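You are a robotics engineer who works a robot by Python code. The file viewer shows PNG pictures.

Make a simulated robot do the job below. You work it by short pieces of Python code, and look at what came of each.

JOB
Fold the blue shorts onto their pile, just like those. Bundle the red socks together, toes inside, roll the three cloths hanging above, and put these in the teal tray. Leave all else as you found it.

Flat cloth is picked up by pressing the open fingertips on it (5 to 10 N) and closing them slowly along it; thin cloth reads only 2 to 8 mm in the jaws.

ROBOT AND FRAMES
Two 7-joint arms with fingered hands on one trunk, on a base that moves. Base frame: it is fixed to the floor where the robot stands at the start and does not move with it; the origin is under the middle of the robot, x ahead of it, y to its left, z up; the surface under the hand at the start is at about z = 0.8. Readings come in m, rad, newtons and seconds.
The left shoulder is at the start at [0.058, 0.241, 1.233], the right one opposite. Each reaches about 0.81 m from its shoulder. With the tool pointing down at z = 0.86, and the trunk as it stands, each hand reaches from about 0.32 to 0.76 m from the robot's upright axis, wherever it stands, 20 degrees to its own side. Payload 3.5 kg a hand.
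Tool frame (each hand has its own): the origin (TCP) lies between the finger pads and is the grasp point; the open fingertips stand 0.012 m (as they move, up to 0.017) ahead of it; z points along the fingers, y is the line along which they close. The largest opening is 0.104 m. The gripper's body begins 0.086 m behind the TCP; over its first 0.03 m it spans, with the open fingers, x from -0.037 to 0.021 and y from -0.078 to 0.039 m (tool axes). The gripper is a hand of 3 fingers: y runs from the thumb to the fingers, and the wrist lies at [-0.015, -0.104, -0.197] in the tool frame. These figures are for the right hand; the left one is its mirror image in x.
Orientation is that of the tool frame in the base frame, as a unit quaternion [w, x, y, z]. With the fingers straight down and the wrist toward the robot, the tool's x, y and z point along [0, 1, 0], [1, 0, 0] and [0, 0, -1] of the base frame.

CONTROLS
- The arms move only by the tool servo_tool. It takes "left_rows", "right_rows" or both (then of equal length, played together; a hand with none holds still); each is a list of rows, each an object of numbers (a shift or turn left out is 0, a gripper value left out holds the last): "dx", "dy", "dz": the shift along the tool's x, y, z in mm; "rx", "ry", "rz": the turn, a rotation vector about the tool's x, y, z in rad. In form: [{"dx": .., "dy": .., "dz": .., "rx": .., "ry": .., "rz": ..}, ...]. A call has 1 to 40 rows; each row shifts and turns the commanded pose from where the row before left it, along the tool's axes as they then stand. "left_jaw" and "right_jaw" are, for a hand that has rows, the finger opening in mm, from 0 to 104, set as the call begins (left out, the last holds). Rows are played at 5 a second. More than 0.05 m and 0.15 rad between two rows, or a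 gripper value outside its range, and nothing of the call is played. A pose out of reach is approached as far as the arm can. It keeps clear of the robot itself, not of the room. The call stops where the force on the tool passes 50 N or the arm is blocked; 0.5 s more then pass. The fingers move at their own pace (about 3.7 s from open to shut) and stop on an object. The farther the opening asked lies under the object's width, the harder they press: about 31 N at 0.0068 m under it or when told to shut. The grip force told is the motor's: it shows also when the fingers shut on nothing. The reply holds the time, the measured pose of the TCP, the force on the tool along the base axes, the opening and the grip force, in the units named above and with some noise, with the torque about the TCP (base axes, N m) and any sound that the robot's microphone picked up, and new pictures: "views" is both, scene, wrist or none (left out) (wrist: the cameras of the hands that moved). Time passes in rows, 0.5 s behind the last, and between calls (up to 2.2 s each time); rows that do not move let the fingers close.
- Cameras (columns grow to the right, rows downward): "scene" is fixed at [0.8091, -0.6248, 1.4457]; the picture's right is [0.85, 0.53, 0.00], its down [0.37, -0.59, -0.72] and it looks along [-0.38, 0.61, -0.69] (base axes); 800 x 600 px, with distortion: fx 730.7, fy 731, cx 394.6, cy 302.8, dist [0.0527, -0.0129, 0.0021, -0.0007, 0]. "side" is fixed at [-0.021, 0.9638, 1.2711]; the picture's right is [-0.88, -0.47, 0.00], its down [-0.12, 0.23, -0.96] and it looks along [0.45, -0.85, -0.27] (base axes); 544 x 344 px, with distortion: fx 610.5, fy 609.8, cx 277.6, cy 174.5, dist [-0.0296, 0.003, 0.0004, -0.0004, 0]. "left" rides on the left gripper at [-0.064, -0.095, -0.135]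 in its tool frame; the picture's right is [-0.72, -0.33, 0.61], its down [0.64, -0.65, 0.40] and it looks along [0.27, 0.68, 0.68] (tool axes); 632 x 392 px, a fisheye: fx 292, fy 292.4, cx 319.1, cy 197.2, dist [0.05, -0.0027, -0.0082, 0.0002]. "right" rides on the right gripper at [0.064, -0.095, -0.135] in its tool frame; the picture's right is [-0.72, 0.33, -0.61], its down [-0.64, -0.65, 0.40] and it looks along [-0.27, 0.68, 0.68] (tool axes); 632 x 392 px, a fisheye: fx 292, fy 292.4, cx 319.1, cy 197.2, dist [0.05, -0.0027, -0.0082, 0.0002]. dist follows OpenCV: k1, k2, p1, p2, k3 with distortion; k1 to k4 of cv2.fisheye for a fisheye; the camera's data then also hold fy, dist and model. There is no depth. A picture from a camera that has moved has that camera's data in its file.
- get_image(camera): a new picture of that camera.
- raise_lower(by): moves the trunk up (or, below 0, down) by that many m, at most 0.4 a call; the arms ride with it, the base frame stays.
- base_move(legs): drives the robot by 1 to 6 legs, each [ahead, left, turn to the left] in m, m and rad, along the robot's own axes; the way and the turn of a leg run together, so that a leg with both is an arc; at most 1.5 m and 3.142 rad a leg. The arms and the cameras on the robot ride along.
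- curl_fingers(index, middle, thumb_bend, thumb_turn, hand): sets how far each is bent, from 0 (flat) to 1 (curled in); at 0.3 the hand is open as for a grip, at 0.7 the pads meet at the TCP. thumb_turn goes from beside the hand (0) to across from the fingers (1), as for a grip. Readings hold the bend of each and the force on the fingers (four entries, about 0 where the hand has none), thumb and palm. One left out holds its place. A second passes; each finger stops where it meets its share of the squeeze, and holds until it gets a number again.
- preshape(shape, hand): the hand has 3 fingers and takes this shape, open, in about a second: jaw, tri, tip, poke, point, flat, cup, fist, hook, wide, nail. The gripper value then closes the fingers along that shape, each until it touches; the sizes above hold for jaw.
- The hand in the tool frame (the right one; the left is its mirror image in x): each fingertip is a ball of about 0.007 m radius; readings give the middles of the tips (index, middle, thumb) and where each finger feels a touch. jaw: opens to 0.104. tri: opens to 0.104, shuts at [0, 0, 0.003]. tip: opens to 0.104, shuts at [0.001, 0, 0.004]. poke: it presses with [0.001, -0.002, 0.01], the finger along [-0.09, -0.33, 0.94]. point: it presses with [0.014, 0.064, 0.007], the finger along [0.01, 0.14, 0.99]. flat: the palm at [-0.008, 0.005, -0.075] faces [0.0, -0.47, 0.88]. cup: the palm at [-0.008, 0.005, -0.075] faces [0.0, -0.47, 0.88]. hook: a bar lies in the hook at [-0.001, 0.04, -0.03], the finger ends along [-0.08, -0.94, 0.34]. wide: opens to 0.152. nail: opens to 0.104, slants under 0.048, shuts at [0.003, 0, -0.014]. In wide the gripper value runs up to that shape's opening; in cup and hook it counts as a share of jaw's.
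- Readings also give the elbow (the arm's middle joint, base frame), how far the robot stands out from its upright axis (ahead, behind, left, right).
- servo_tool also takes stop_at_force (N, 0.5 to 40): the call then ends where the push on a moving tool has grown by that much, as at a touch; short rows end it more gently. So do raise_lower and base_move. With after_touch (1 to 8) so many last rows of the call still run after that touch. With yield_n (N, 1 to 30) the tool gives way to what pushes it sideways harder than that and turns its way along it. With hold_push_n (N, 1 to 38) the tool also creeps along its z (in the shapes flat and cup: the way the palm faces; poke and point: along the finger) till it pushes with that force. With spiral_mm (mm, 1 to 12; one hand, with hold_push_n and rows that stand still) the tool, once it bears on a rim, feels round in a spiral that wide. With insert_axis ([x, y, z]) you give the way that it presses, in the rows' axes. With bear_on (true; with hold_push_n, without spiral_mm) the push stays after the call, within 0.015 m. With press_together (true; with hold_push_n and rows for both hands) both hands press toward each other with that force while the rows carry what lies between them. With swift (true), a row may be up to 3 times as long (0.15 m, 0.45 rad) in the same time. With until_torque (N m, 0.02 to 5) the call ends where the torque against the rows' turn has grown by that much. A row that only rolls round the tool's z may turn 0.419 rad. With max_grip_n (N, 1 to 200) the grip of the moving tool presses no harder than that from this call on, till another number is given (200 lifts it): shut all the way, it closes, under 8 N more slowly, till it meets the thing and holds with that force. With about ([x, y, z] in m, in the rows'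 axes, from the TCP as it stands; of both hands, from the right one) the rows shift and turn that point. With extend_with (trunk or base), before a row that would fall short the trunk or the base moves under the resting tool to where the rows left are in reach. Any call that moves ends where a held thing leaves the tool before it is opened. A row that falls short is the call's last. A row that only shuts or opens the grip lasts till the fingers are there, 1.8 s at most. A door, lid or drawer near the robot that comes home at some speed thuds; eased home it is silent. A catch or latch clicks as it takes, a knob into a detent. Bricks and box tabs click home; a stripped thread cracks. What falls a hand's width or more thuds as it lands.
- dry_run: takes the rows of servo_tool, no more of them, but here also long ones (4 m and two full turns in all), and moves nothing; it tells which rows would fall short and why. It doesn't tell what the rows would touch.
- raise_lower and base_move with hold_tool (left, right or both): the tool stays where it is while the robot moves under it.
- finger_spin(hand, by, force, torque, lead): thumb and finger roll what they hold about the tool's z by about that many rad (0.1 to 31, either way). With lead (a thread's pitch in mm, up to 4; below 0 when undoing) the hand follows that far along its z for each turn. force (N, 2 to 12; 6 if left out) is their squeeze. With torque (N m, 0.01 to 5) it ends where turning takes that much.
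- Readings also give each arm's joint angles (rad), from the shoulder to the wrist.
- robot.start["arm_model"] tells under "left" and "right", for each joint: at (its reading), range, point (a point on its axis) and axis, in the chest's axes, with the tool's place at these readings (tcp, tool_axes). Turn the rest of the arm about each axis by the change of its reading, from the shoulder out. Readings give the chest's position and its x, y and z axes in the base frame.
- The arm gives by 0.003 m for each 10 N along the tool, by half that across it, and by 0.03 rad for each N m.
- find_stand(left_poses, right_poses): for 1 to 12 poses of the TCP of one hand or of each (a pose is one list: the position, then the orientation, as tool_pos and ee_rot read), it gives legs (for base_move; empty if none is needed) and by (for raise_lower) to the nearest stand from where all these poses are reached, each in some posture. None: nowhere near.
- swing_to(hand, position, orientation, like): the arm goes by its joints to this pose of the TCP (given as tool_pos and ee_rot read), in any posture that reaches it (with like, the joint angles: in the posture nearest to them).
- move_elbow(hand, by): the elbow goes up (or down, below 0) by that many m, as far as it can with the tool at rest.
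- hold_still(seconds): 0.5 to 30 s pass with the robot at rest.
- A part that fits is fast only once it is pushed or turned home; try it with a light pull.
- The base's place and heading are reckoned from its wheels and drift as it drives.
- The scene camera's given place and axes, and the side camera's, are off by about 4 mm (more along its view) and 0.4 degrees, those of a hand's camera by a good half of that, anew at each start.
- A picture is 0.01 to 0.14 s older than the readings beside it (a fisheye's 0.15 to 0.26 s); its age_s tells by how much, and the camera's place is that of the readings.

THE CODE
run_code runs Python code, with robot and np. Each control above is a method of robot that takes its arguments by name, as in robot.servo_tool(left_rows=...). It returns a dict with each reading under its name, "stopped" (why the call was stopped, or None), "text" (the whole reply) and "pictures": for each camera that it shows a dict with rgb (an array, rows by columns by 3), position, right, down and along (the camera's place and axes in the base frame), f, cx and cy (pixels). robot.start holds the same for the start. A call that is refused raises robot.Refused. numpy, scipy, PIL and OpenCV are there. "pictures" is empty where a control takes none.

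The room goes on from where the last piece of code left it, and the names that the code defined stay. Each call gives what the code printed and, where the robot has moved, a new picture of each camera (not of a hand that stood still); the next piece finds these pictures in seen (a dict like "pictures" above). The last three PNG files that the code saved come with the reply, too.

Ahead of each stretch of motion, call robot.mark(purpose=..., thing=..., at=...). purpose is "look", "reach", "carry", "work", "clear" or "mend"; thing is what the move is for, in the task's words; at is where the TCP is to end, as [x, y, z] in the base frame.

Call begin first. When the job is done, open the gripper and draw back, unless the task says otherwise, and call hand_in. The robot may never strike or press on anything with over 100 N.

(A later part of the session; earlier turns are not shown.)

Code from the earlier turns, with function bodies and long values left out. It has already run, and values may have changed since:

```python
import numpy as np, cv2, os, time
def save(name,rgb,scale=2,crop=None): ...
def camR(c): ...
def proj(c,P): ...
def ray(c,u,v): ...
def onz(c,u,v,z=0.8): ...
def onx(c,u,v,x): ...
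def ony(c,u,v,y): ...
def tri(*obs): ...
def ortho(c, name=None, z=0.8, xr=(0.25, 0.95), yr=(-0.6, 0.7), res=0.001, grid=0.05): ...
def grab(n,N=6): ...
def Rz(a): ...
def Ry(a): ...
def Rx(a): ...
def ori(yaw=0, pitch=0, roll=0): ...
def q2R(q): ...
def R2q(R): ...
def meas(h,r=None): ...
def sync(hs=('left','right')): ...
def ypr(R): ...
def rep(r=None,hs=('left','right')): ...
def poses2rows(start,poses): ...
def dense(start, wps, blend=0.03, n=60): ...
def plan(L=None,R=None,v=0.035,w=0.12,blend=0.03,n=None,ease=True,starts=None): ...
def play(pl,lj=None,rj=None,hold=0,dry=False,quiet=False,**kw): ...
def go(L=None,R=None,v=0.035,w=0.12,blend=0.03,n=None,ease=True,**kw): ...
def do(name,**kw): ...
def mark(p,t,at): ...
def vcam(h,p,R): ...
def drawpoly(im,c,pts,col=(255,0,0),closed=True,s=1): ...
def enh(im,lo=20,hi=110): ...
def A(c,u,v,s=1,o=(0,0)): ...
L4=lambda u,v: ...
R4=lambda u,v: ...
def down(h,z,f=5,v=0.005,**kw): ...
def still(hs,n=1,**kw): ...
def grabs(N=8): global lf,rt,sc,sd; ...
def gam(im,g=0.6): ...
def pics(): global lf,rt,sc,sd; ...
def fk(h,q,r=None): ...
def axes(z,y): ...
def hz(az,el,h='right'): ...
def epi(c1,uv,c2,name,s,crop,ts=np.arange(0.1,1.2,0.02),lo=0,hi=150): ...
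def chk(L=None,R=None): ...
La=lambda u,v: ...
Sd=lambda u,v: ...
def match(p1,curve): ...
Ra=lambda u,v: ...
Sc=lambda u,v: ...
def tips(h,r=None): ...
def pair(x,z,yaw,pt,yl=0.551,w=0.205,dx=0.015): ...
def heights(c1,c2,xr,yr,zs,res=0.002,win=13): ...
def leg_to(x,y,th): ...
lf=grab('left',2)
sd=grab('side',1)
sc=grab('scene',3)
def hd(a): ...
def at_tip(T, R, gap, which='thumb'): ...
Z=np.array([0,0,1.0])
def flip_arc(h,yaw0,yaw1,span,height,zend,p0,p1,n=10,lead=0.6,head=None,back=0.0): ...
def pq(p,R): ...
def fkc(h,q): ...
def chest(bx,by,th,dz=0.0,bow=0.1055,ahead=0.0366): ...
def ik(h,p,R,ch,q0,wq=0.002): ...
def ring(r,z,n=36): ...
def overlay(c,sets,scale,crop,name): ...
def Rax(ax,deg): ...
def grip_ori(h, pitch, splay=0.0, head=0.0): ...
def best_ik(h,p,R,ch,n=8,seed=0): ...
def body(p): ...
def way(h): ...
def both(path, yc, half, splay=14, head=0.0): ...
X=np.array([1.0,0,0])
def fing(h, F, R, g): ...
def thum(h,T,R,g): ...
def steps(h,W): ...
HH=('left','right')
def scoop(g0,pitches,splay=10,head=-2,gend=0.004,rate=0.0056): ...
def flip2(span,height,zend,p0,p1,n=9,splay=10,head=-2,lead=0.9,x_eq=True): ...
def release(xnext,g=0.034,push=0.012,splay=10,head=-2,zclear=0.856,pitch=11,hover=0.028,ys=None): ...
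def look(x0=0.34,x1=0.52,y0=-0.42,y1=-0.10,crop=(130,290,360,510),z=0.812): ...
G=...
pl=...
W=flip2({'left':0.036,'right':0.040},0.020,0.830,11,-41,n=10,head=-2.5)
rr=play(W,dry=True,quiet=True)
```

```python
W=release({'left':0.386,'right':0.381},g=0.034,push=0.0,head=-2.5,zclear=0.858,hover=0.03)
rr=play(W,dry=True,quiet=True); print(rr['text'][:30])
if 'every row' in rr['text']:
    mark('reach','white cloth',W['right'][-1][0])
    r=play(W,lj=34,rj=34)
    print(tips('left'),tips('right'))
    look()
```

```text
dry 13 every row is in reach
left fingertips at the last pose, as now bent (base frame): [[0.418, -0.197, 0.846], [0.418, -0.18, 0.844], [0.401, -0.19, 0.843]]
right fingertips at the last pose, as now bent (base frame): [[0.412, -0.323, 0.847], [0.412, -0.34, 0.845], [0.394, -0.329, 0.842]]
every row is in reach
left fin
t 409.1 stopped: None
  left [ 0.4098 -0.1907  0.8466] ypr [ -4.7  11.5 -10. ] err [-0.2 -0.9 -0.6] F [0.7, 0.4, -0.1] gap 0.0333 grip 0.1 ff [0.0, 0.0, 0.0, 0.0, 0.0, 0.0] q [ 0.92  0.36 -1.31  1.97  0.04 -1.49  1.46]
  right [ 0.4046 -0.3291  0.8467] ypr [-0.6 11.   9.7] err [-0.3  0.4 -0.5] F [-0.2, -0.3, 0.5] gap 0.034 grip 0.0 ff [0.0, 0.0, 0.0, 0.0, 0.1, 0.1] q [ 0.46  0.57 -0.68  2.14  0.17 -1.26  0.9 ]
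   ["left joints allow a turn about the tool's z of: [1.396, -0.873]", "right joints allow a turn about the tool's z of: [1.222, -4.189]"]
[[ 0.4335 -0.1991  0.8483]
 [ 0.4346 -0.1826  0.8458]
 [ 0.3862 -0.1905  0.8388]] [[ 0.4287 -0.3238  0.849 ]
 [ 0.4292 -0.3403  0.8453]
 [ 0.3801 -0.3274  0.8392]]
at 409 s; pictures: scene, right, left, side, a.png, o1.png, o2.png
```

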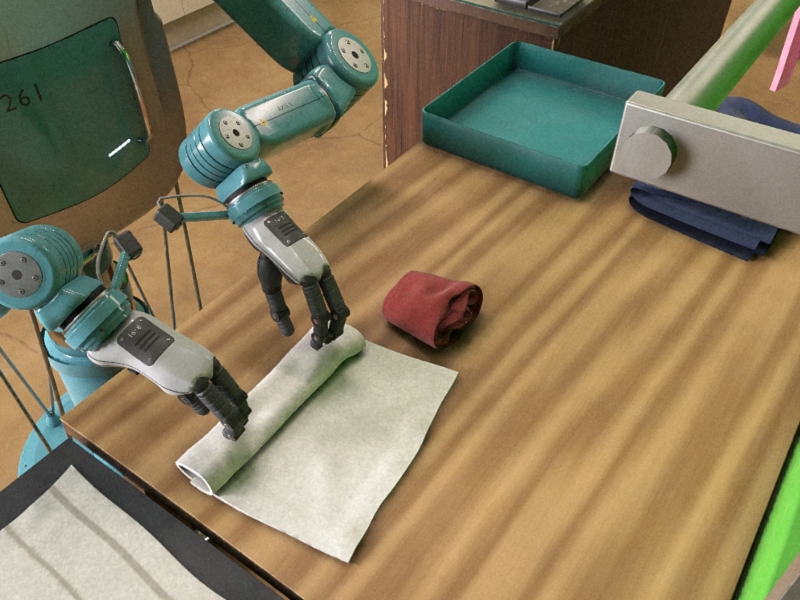

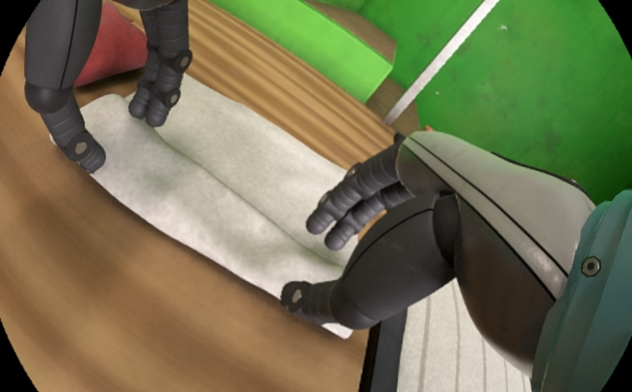

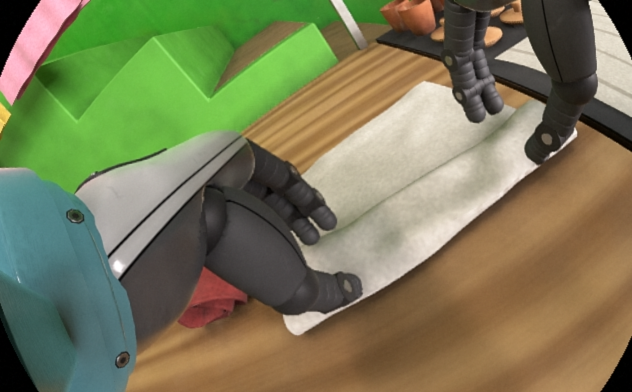

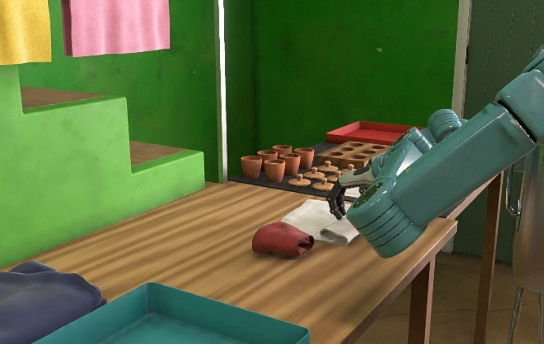

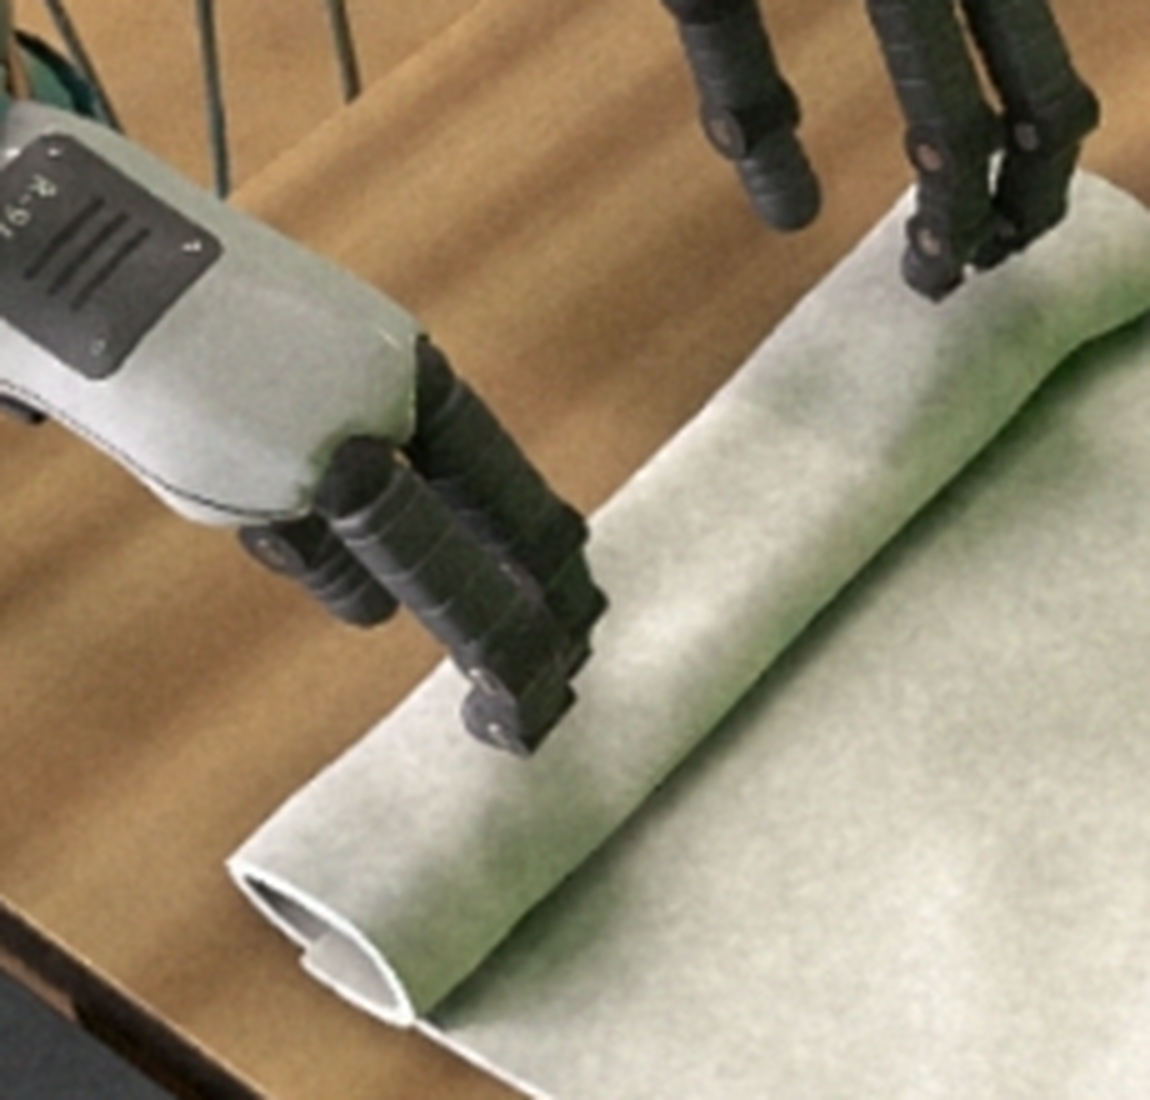

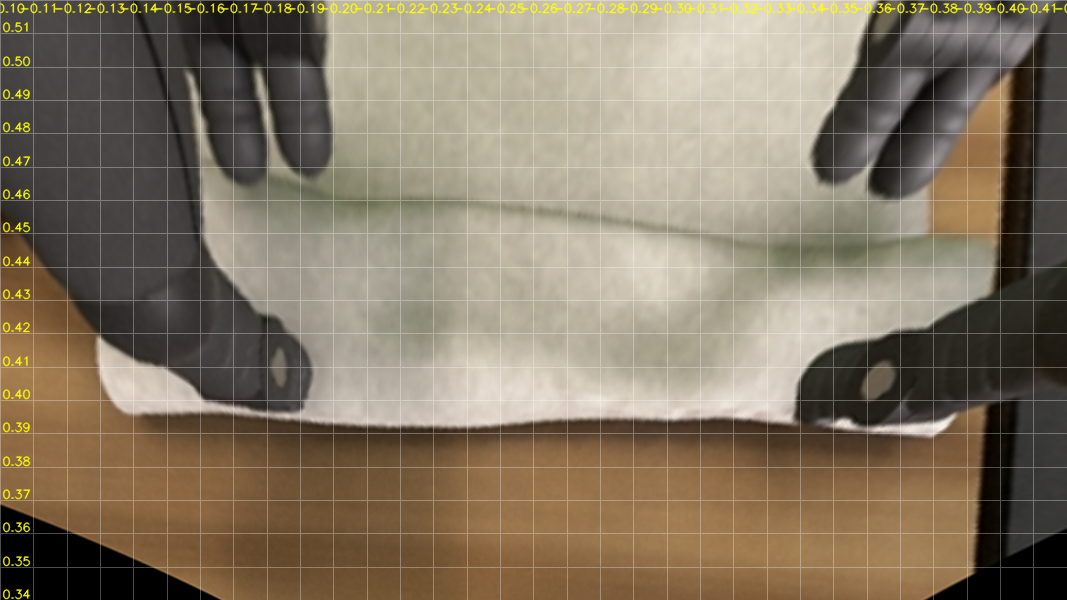

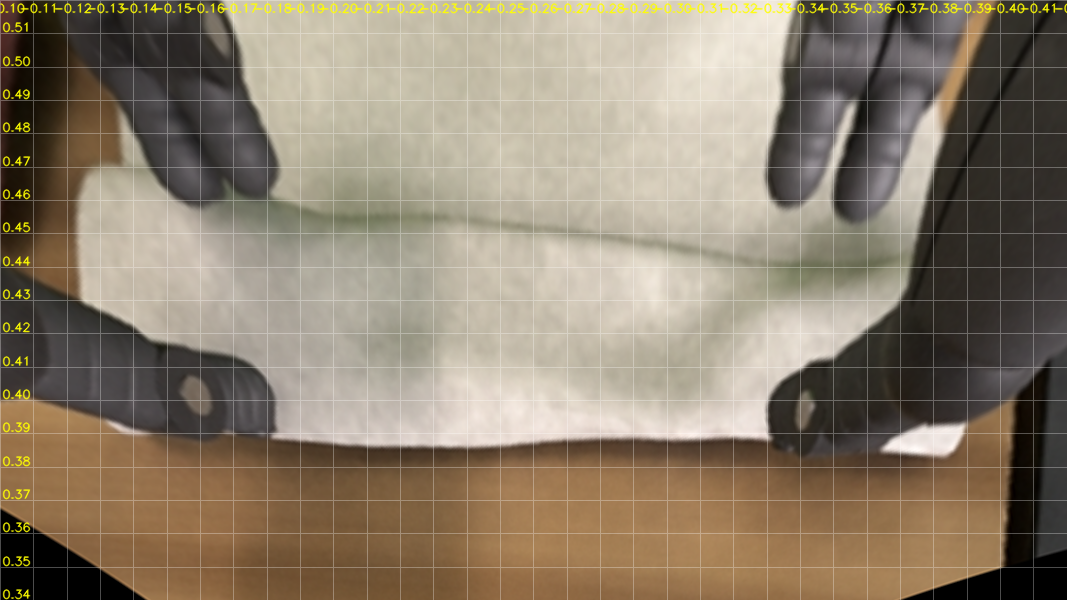

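```python
save('c.png', enh(sd['rgb'],0.35,1.0) if False else sd['rgb'],16,(305,215,370,255))
save('a.png', sc['rgb'],14,(165,440,245,510))
print(onz(sc,190.5,481,0.806),onz(sc,212,494,0.808),onz(sc,176,462,0.812))
print(onz(sc,457,372,0.803),onz(sc,349,562,0.803))
```

```text
[ 0.4188 -0.387   0.806 ] [ 0.4483 -0.3875  0.808 ] [ 0.3944 -0.3806  0.812 ]
[ 0.5759 -0.1172  0.803 ] [ 0.6011 -0.3721  0.803 ]
at 409 s; pictures: c.png, a.png
```

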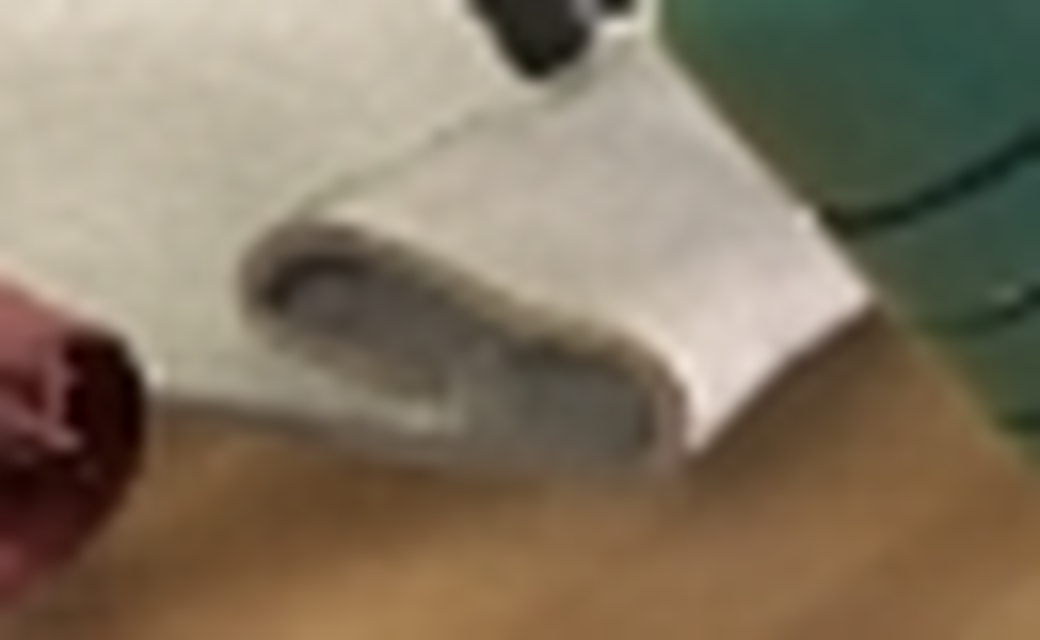

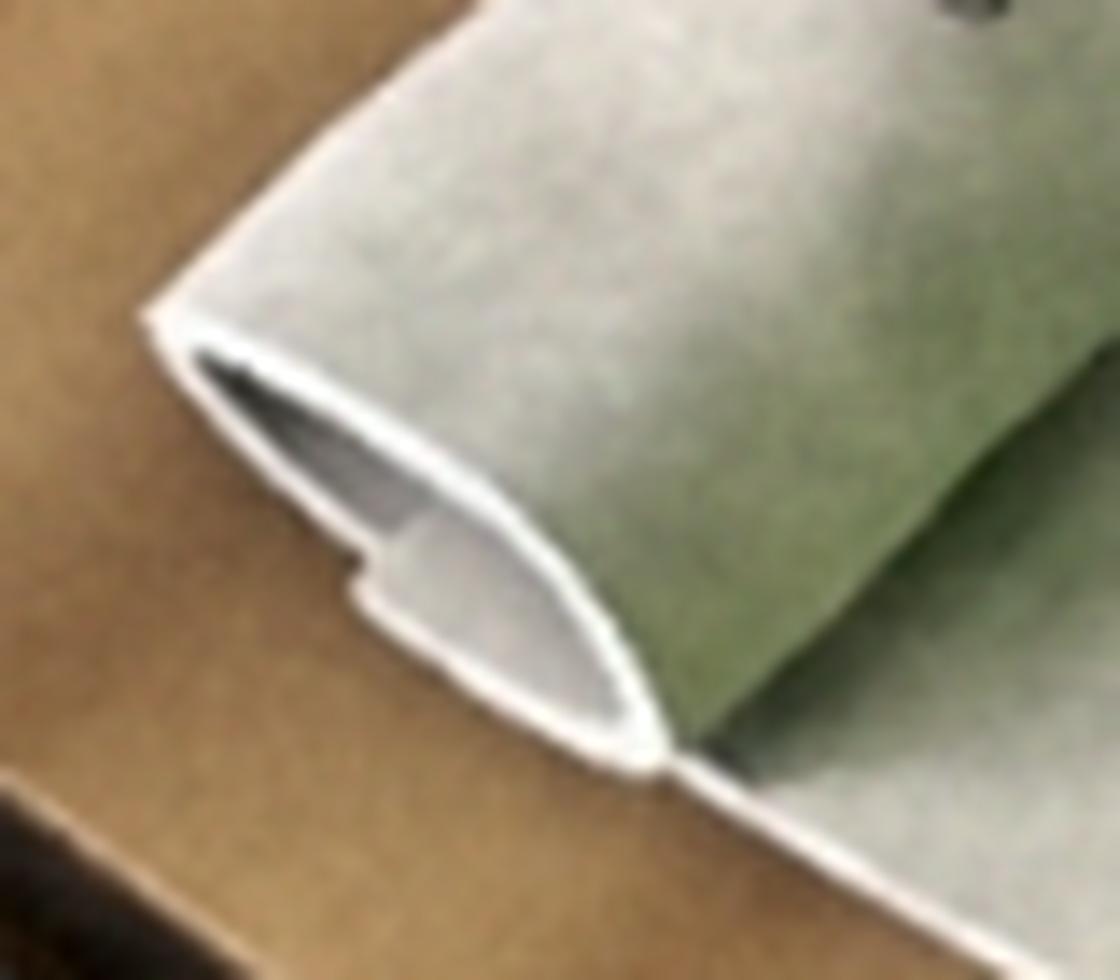

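```python
G={'left':thum('left',(0.429,-0.184,0.8175),grip_ori('left',-3,8,-3),0.026),'right':thum('right',(0.416,-0.331,0.8175),grip_ori('right',-3,8,-3),0.026)}
mark('mend','white cloth',G['right'][0])
pl=plan(L=[(G['left'][0]+Z*0.03,G['left'][1]),G['left']],R=[(G['right'][0]+Z*0.03,G['right'][1]),G['right']],v=0.012,blend=0.015)
rr=play(pl,dry=True,quiet=True); print(rr['text'][:30])
r=play(pl,lj=26,rj=26)
print(tips('left'),tips('right'))
pics()
save('a.png', sc['rgb'],5,(130,290,360,510))
save('b.png', lf['rgb'],3,(230,40,620,340))
```

```text
dry 7 every row is in reach
left fingertips at the last pose, as now bent (base frame): [[0.474, -0.193, 0.815], [0.475, -0.177, 0.812], [0.425, -0.185, 0.817]]
right fingertips at the last pose, as now bent (base frame): [[0.461, -0.328, 0.815], [0.46, -0.344, 0.813], [0.412, -0.331, 0.818]]
every row is in reach
left fin
t 411.0 stopped: None
  left [ 0.4506 -0.1855  0.8194] ypr [-2.9 -2.9 -8.2] err [ 0.5 -0.8  0. ] F [0.2, 0.3, 2.1] gap 0.0255 grip 0.0 ff [0.0, 0.1, 0.1, 0.0, 0.1, 0.0] q [ 1.01  0.3  -1.21  1.67  0.39 -1.39  1.28]
  right [ 0.4368 -0.3325  0.8197] ypr [-3.2 -3.2  7.9] err [-0.3  0.   0.3] F [0.5, -0.7, 0.7] gap 0.0263 grip 0.0 ff [0.1, 0.0, 0.0, 0.0, 0.0, 0.1] q [ 0.67  0.47 -0.7   1.84  0.4  -1.38  0.79]
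   ["left joints allow a turn about the tool's z of: [2.269, -1.745]", "right joints allow a turn about the tool's z of: [1.047, -2.443]"]
[[ 0.4702 -0.1926  0.8151]
 [ 0.4708 -0.1766  0.8124]
 [ 0.4294 -0.1848  0.8172]] [[ 0.457  -0.327   0.8158]
 [ 0.4557 -0.3441  0.8135]
 [ 0.4166 -0.3312  0.8178]]
at 411 s; pictures: scene, right, left, side, a.png, b.png
```

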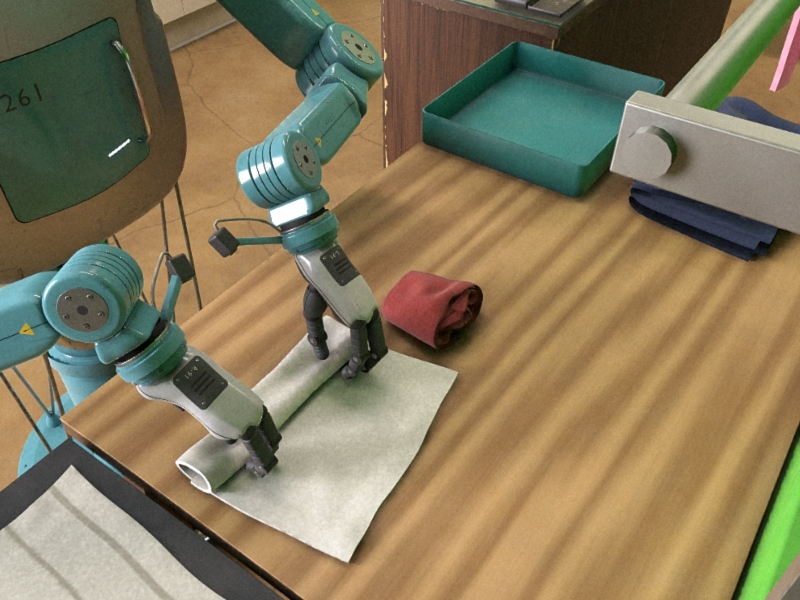

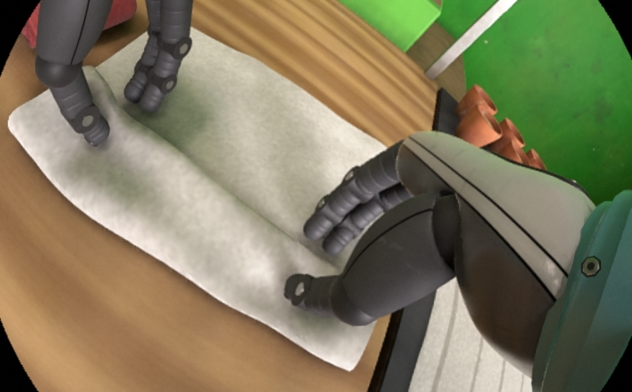

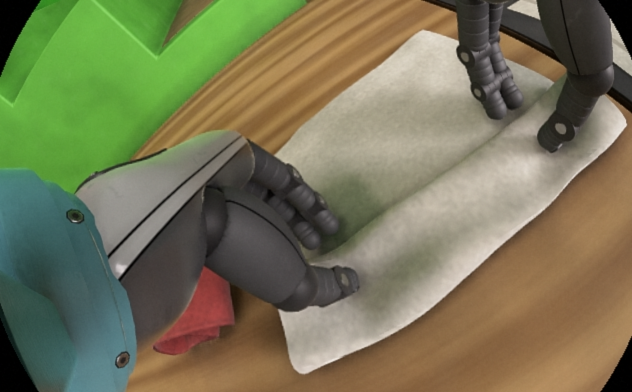

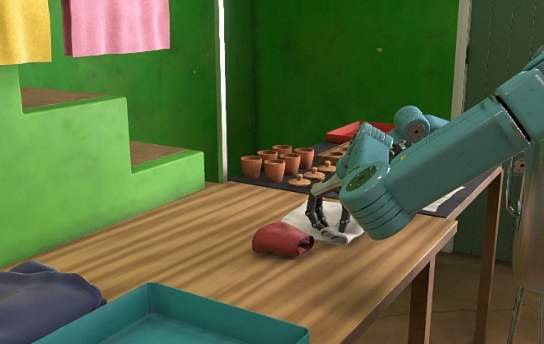

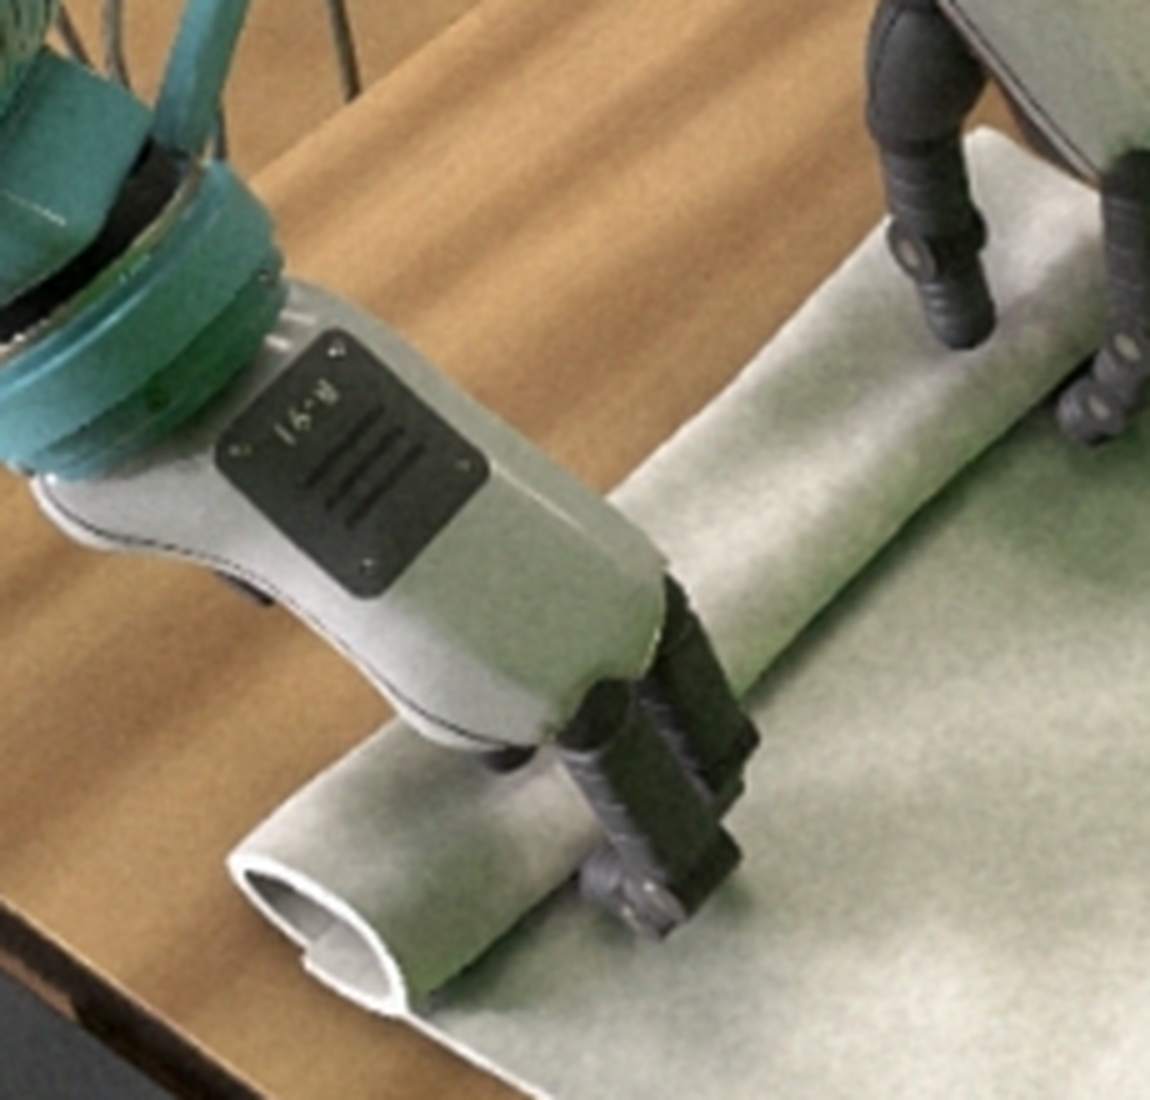

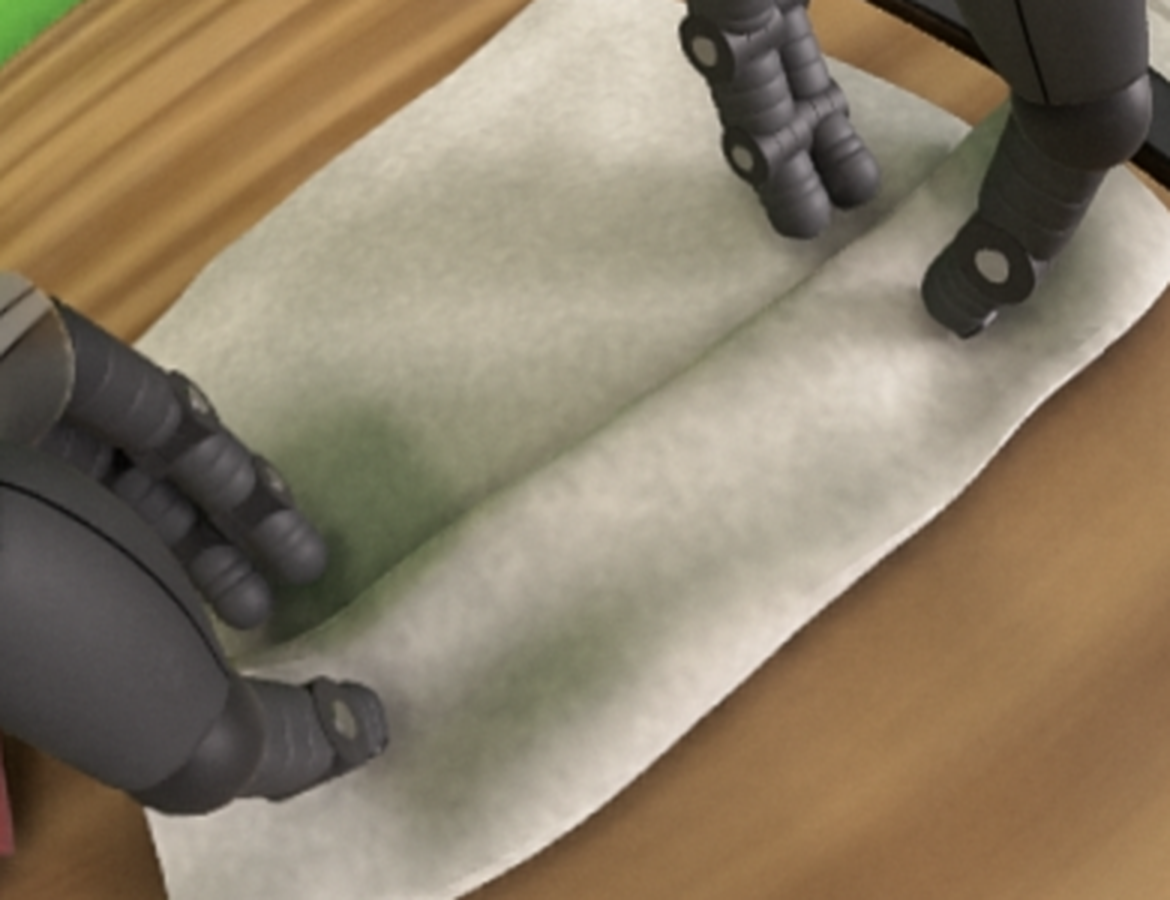

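```python
W={}
for h in HH:
    T0=tips(h)[2]; T0[2]=0.817; W[h]=[]
    for k in range(1,7):
        g=max(0.005,0.026-0.0056*(k-0.2))
        W[h].append(thum(h,T0+X*0.003*k/6,grip_ori(h,0,8,-3),g))
r=play(W,lj=0,rj=0)
print(r['left_fingertips'],r['right_fingertips'])
ok=all(np.mean([f[1] for f in r[h+'_fingertips'][:2]])-r[h+'_fingertips'][2][1]>0.012 for h in HH)
print(ok)
pics()
save('a.png', sc['rgb'],5,(130,290,360,510))
save('b.png', lf['rgb'],3,(230,40,620,340))
```

```text
t 412.7 stopped: None
  left [ 0.4433 -0.1861  0.821 ] ypr [-3.3  0.2 -8.1] err [ 0.4 -1.2  1. ] F [0.3, -0.8, 4.2] gap 0.0 grip 14.5 ff [0.0, 0.0, 0.1, 0.0, 0.0, 0.0] q [ 0.99  0.31 -1.23  1.73  0.31 -1.41  1.31]
  right [ 0.4297 -0.3325  0.8212] ypr [-2.8 -0.3  8.2] err [-0.4 -0.3  1.2] F [0.7, 0.0, 1.9] gap 0.0 grip 14.6 ff [0.0, 0.0, 0.0, 0.0, 0.0, 0.1] q [ 0.62  0.49 -0.7   1.9   0.35 -1.36  0.82]
   ["left joints allow a turn about the tool's z of: [2.443, -1.92]", "right joints allow a turn about the tool's z of: [1.047, -3.491]"]
[[-0.0062, 0.0081, 0.005], [0.0098, 0.0043, 0.0059], [-0.0003, -0.0094, 0.0039]] [[0.0061, 0.0021, 0.0043], [-0.0103, 0.005, 0.0052], [-0.0016, -0.0118, 0.0041]]
True
at 413 s; pictures: scene, right, left, side, a.png, b.png
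```

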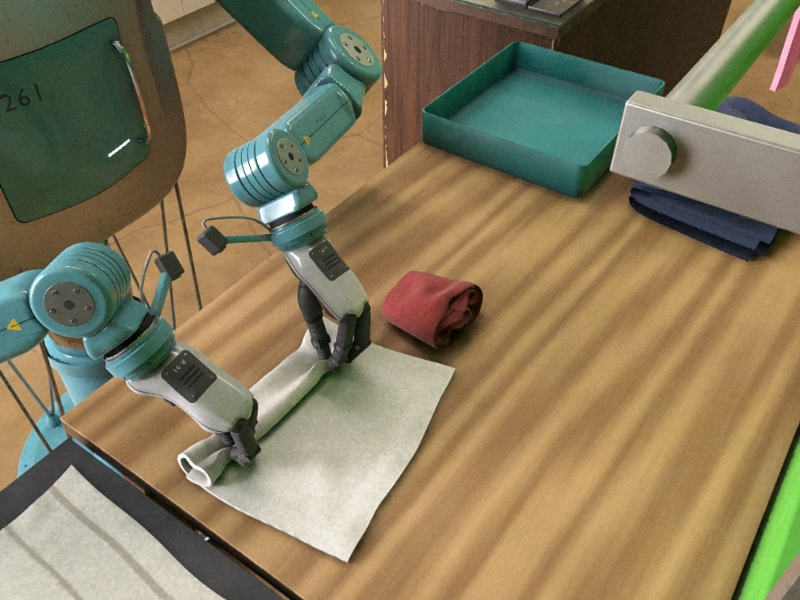

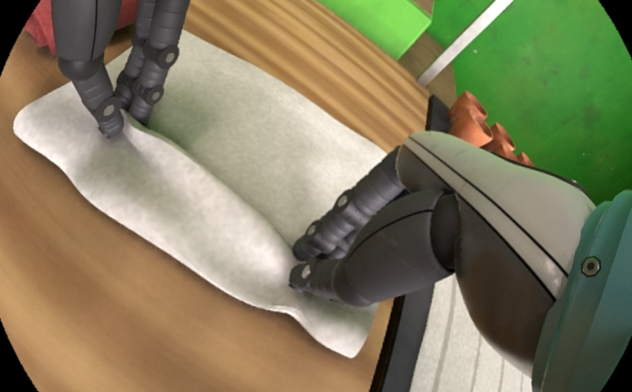

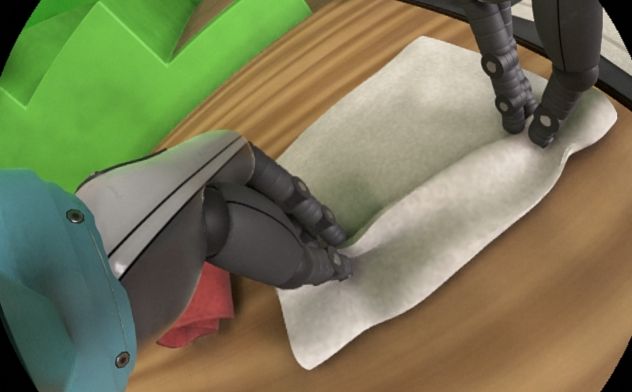

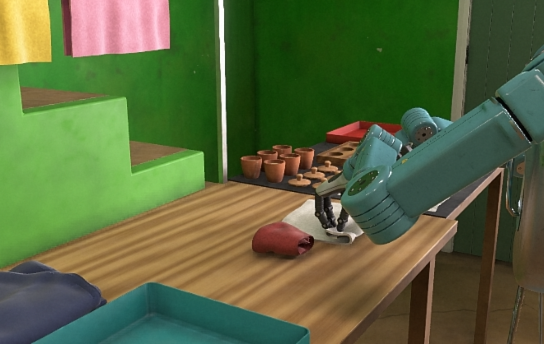

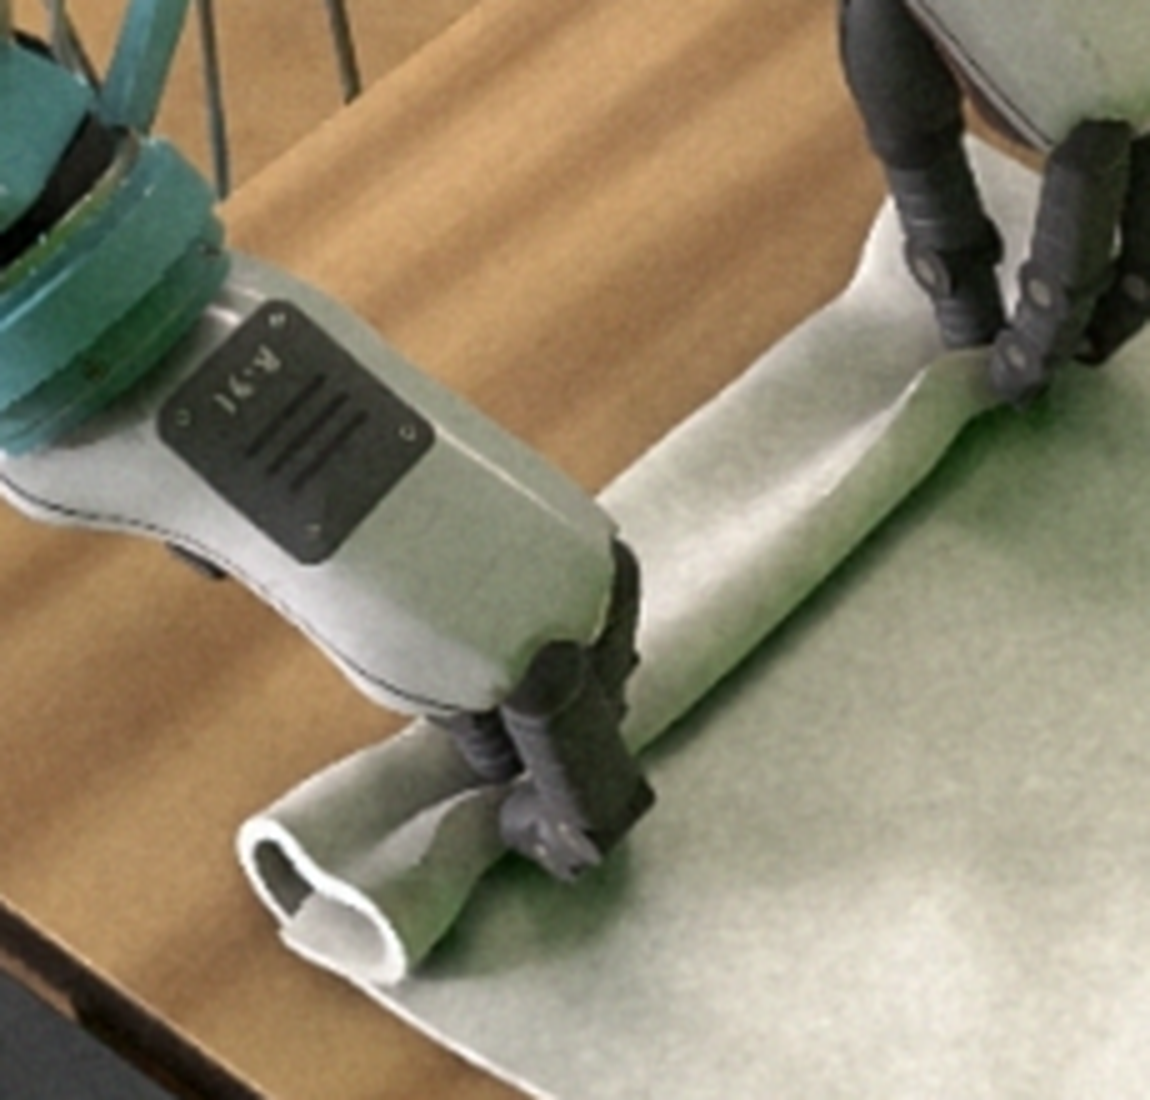

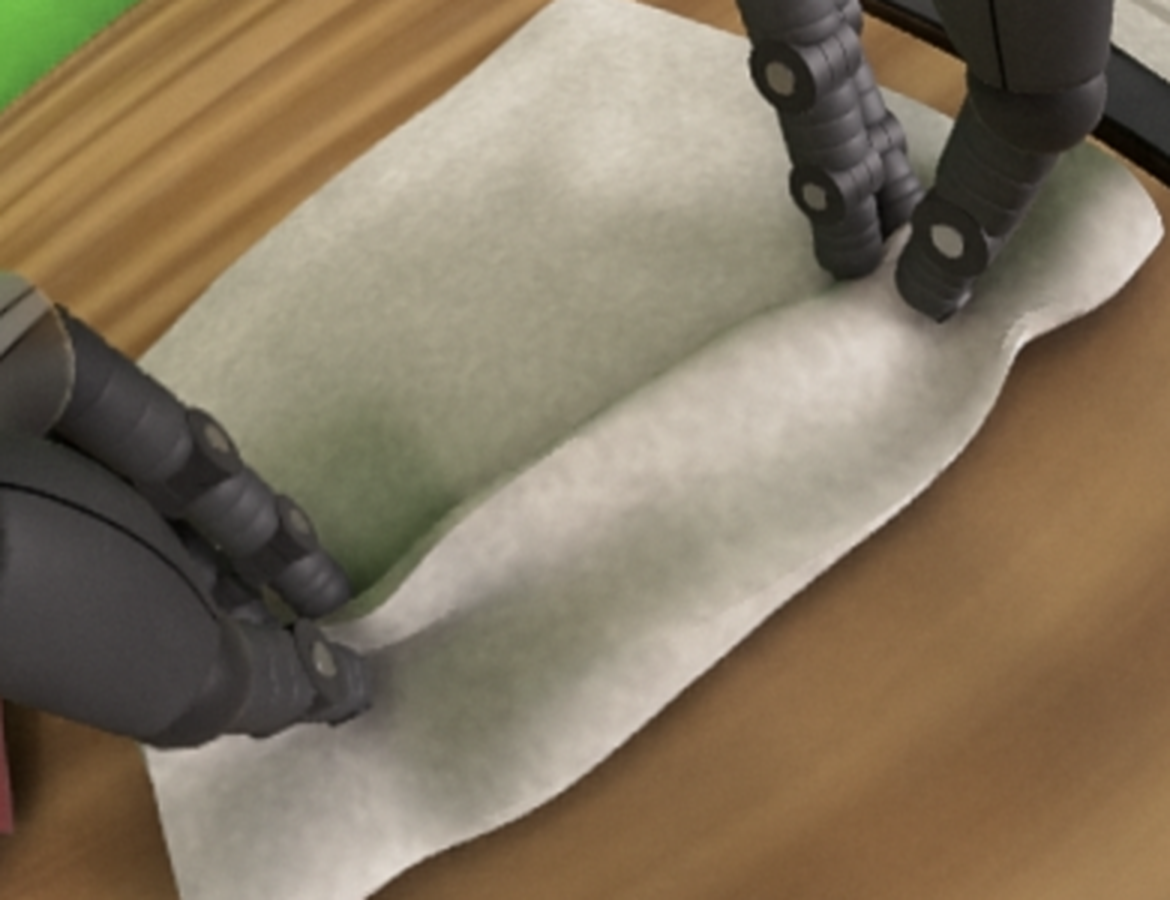

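```python
W=flip2({'left':-0.042,'right':-0.022},0.014,0.829,0,-26,n=8,splay=8,head=-3)
rr=play(W,dry=True,quiet=True); print(rr['text'][:30])
r=play(W)
pics()
save('a.png', sc['rgb'],5,(130,290,360,510))
save('b.png', lf['rgb'],3,(230,40,620,340))
save('c.png', sd['rgb'],10,(300,195,400,260))
```

```text
dry 8 every row is in reach
left fingertips at the last pose, as now bent (base frame): [[0.405, -0.189, 0.82], [0.402, -0.173, 0.82], [0.391, -0.184, 0.828]]
right fingertips at the last pose, as now bent (base frame): [[0.409, -0.325, 0.824], [0.409, -0.342, 0.82], [0.396, -0.331, 0.829]]
every row is in reach
left fin
t 414.9 stopped: None
  left [ 0.4008 -0.1837  0.8281] ypr [  0.7 -26.1  -7.2] err [-0.6  0.2 -0.9] F [0.9, 0.1, 0.5] gap 0.0 grip 15.0 ff [0.1, 0.0, 0.0, 0.0, 0.0, 0.0] q [ 1.05  0.24 -1.1   1.56  0.78 -1.61  1.18]
  right [ 0.4081 -0.3313  0.8275] ypr [ -6.8 -26.    7.4] err [ 0.4  0.  -1.5] F [0.4, -1.1, 0.5] gap 0.0 grip 15.1 ff [0.0, 0.0, 0.0, 0.0, 0.1, 0.1] q [ 0.82  0.38 -0.66  1.64  0.68 -1.71  0.73]
   ["left joints allow a turn about the tool's z of: [1.92, -1.396]", "right joints allow a turn about the tool's z of: [1.745, -1.745]"]
at 415 s; pictures: scene, right, left, side, a.png, b.png, c.png
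```

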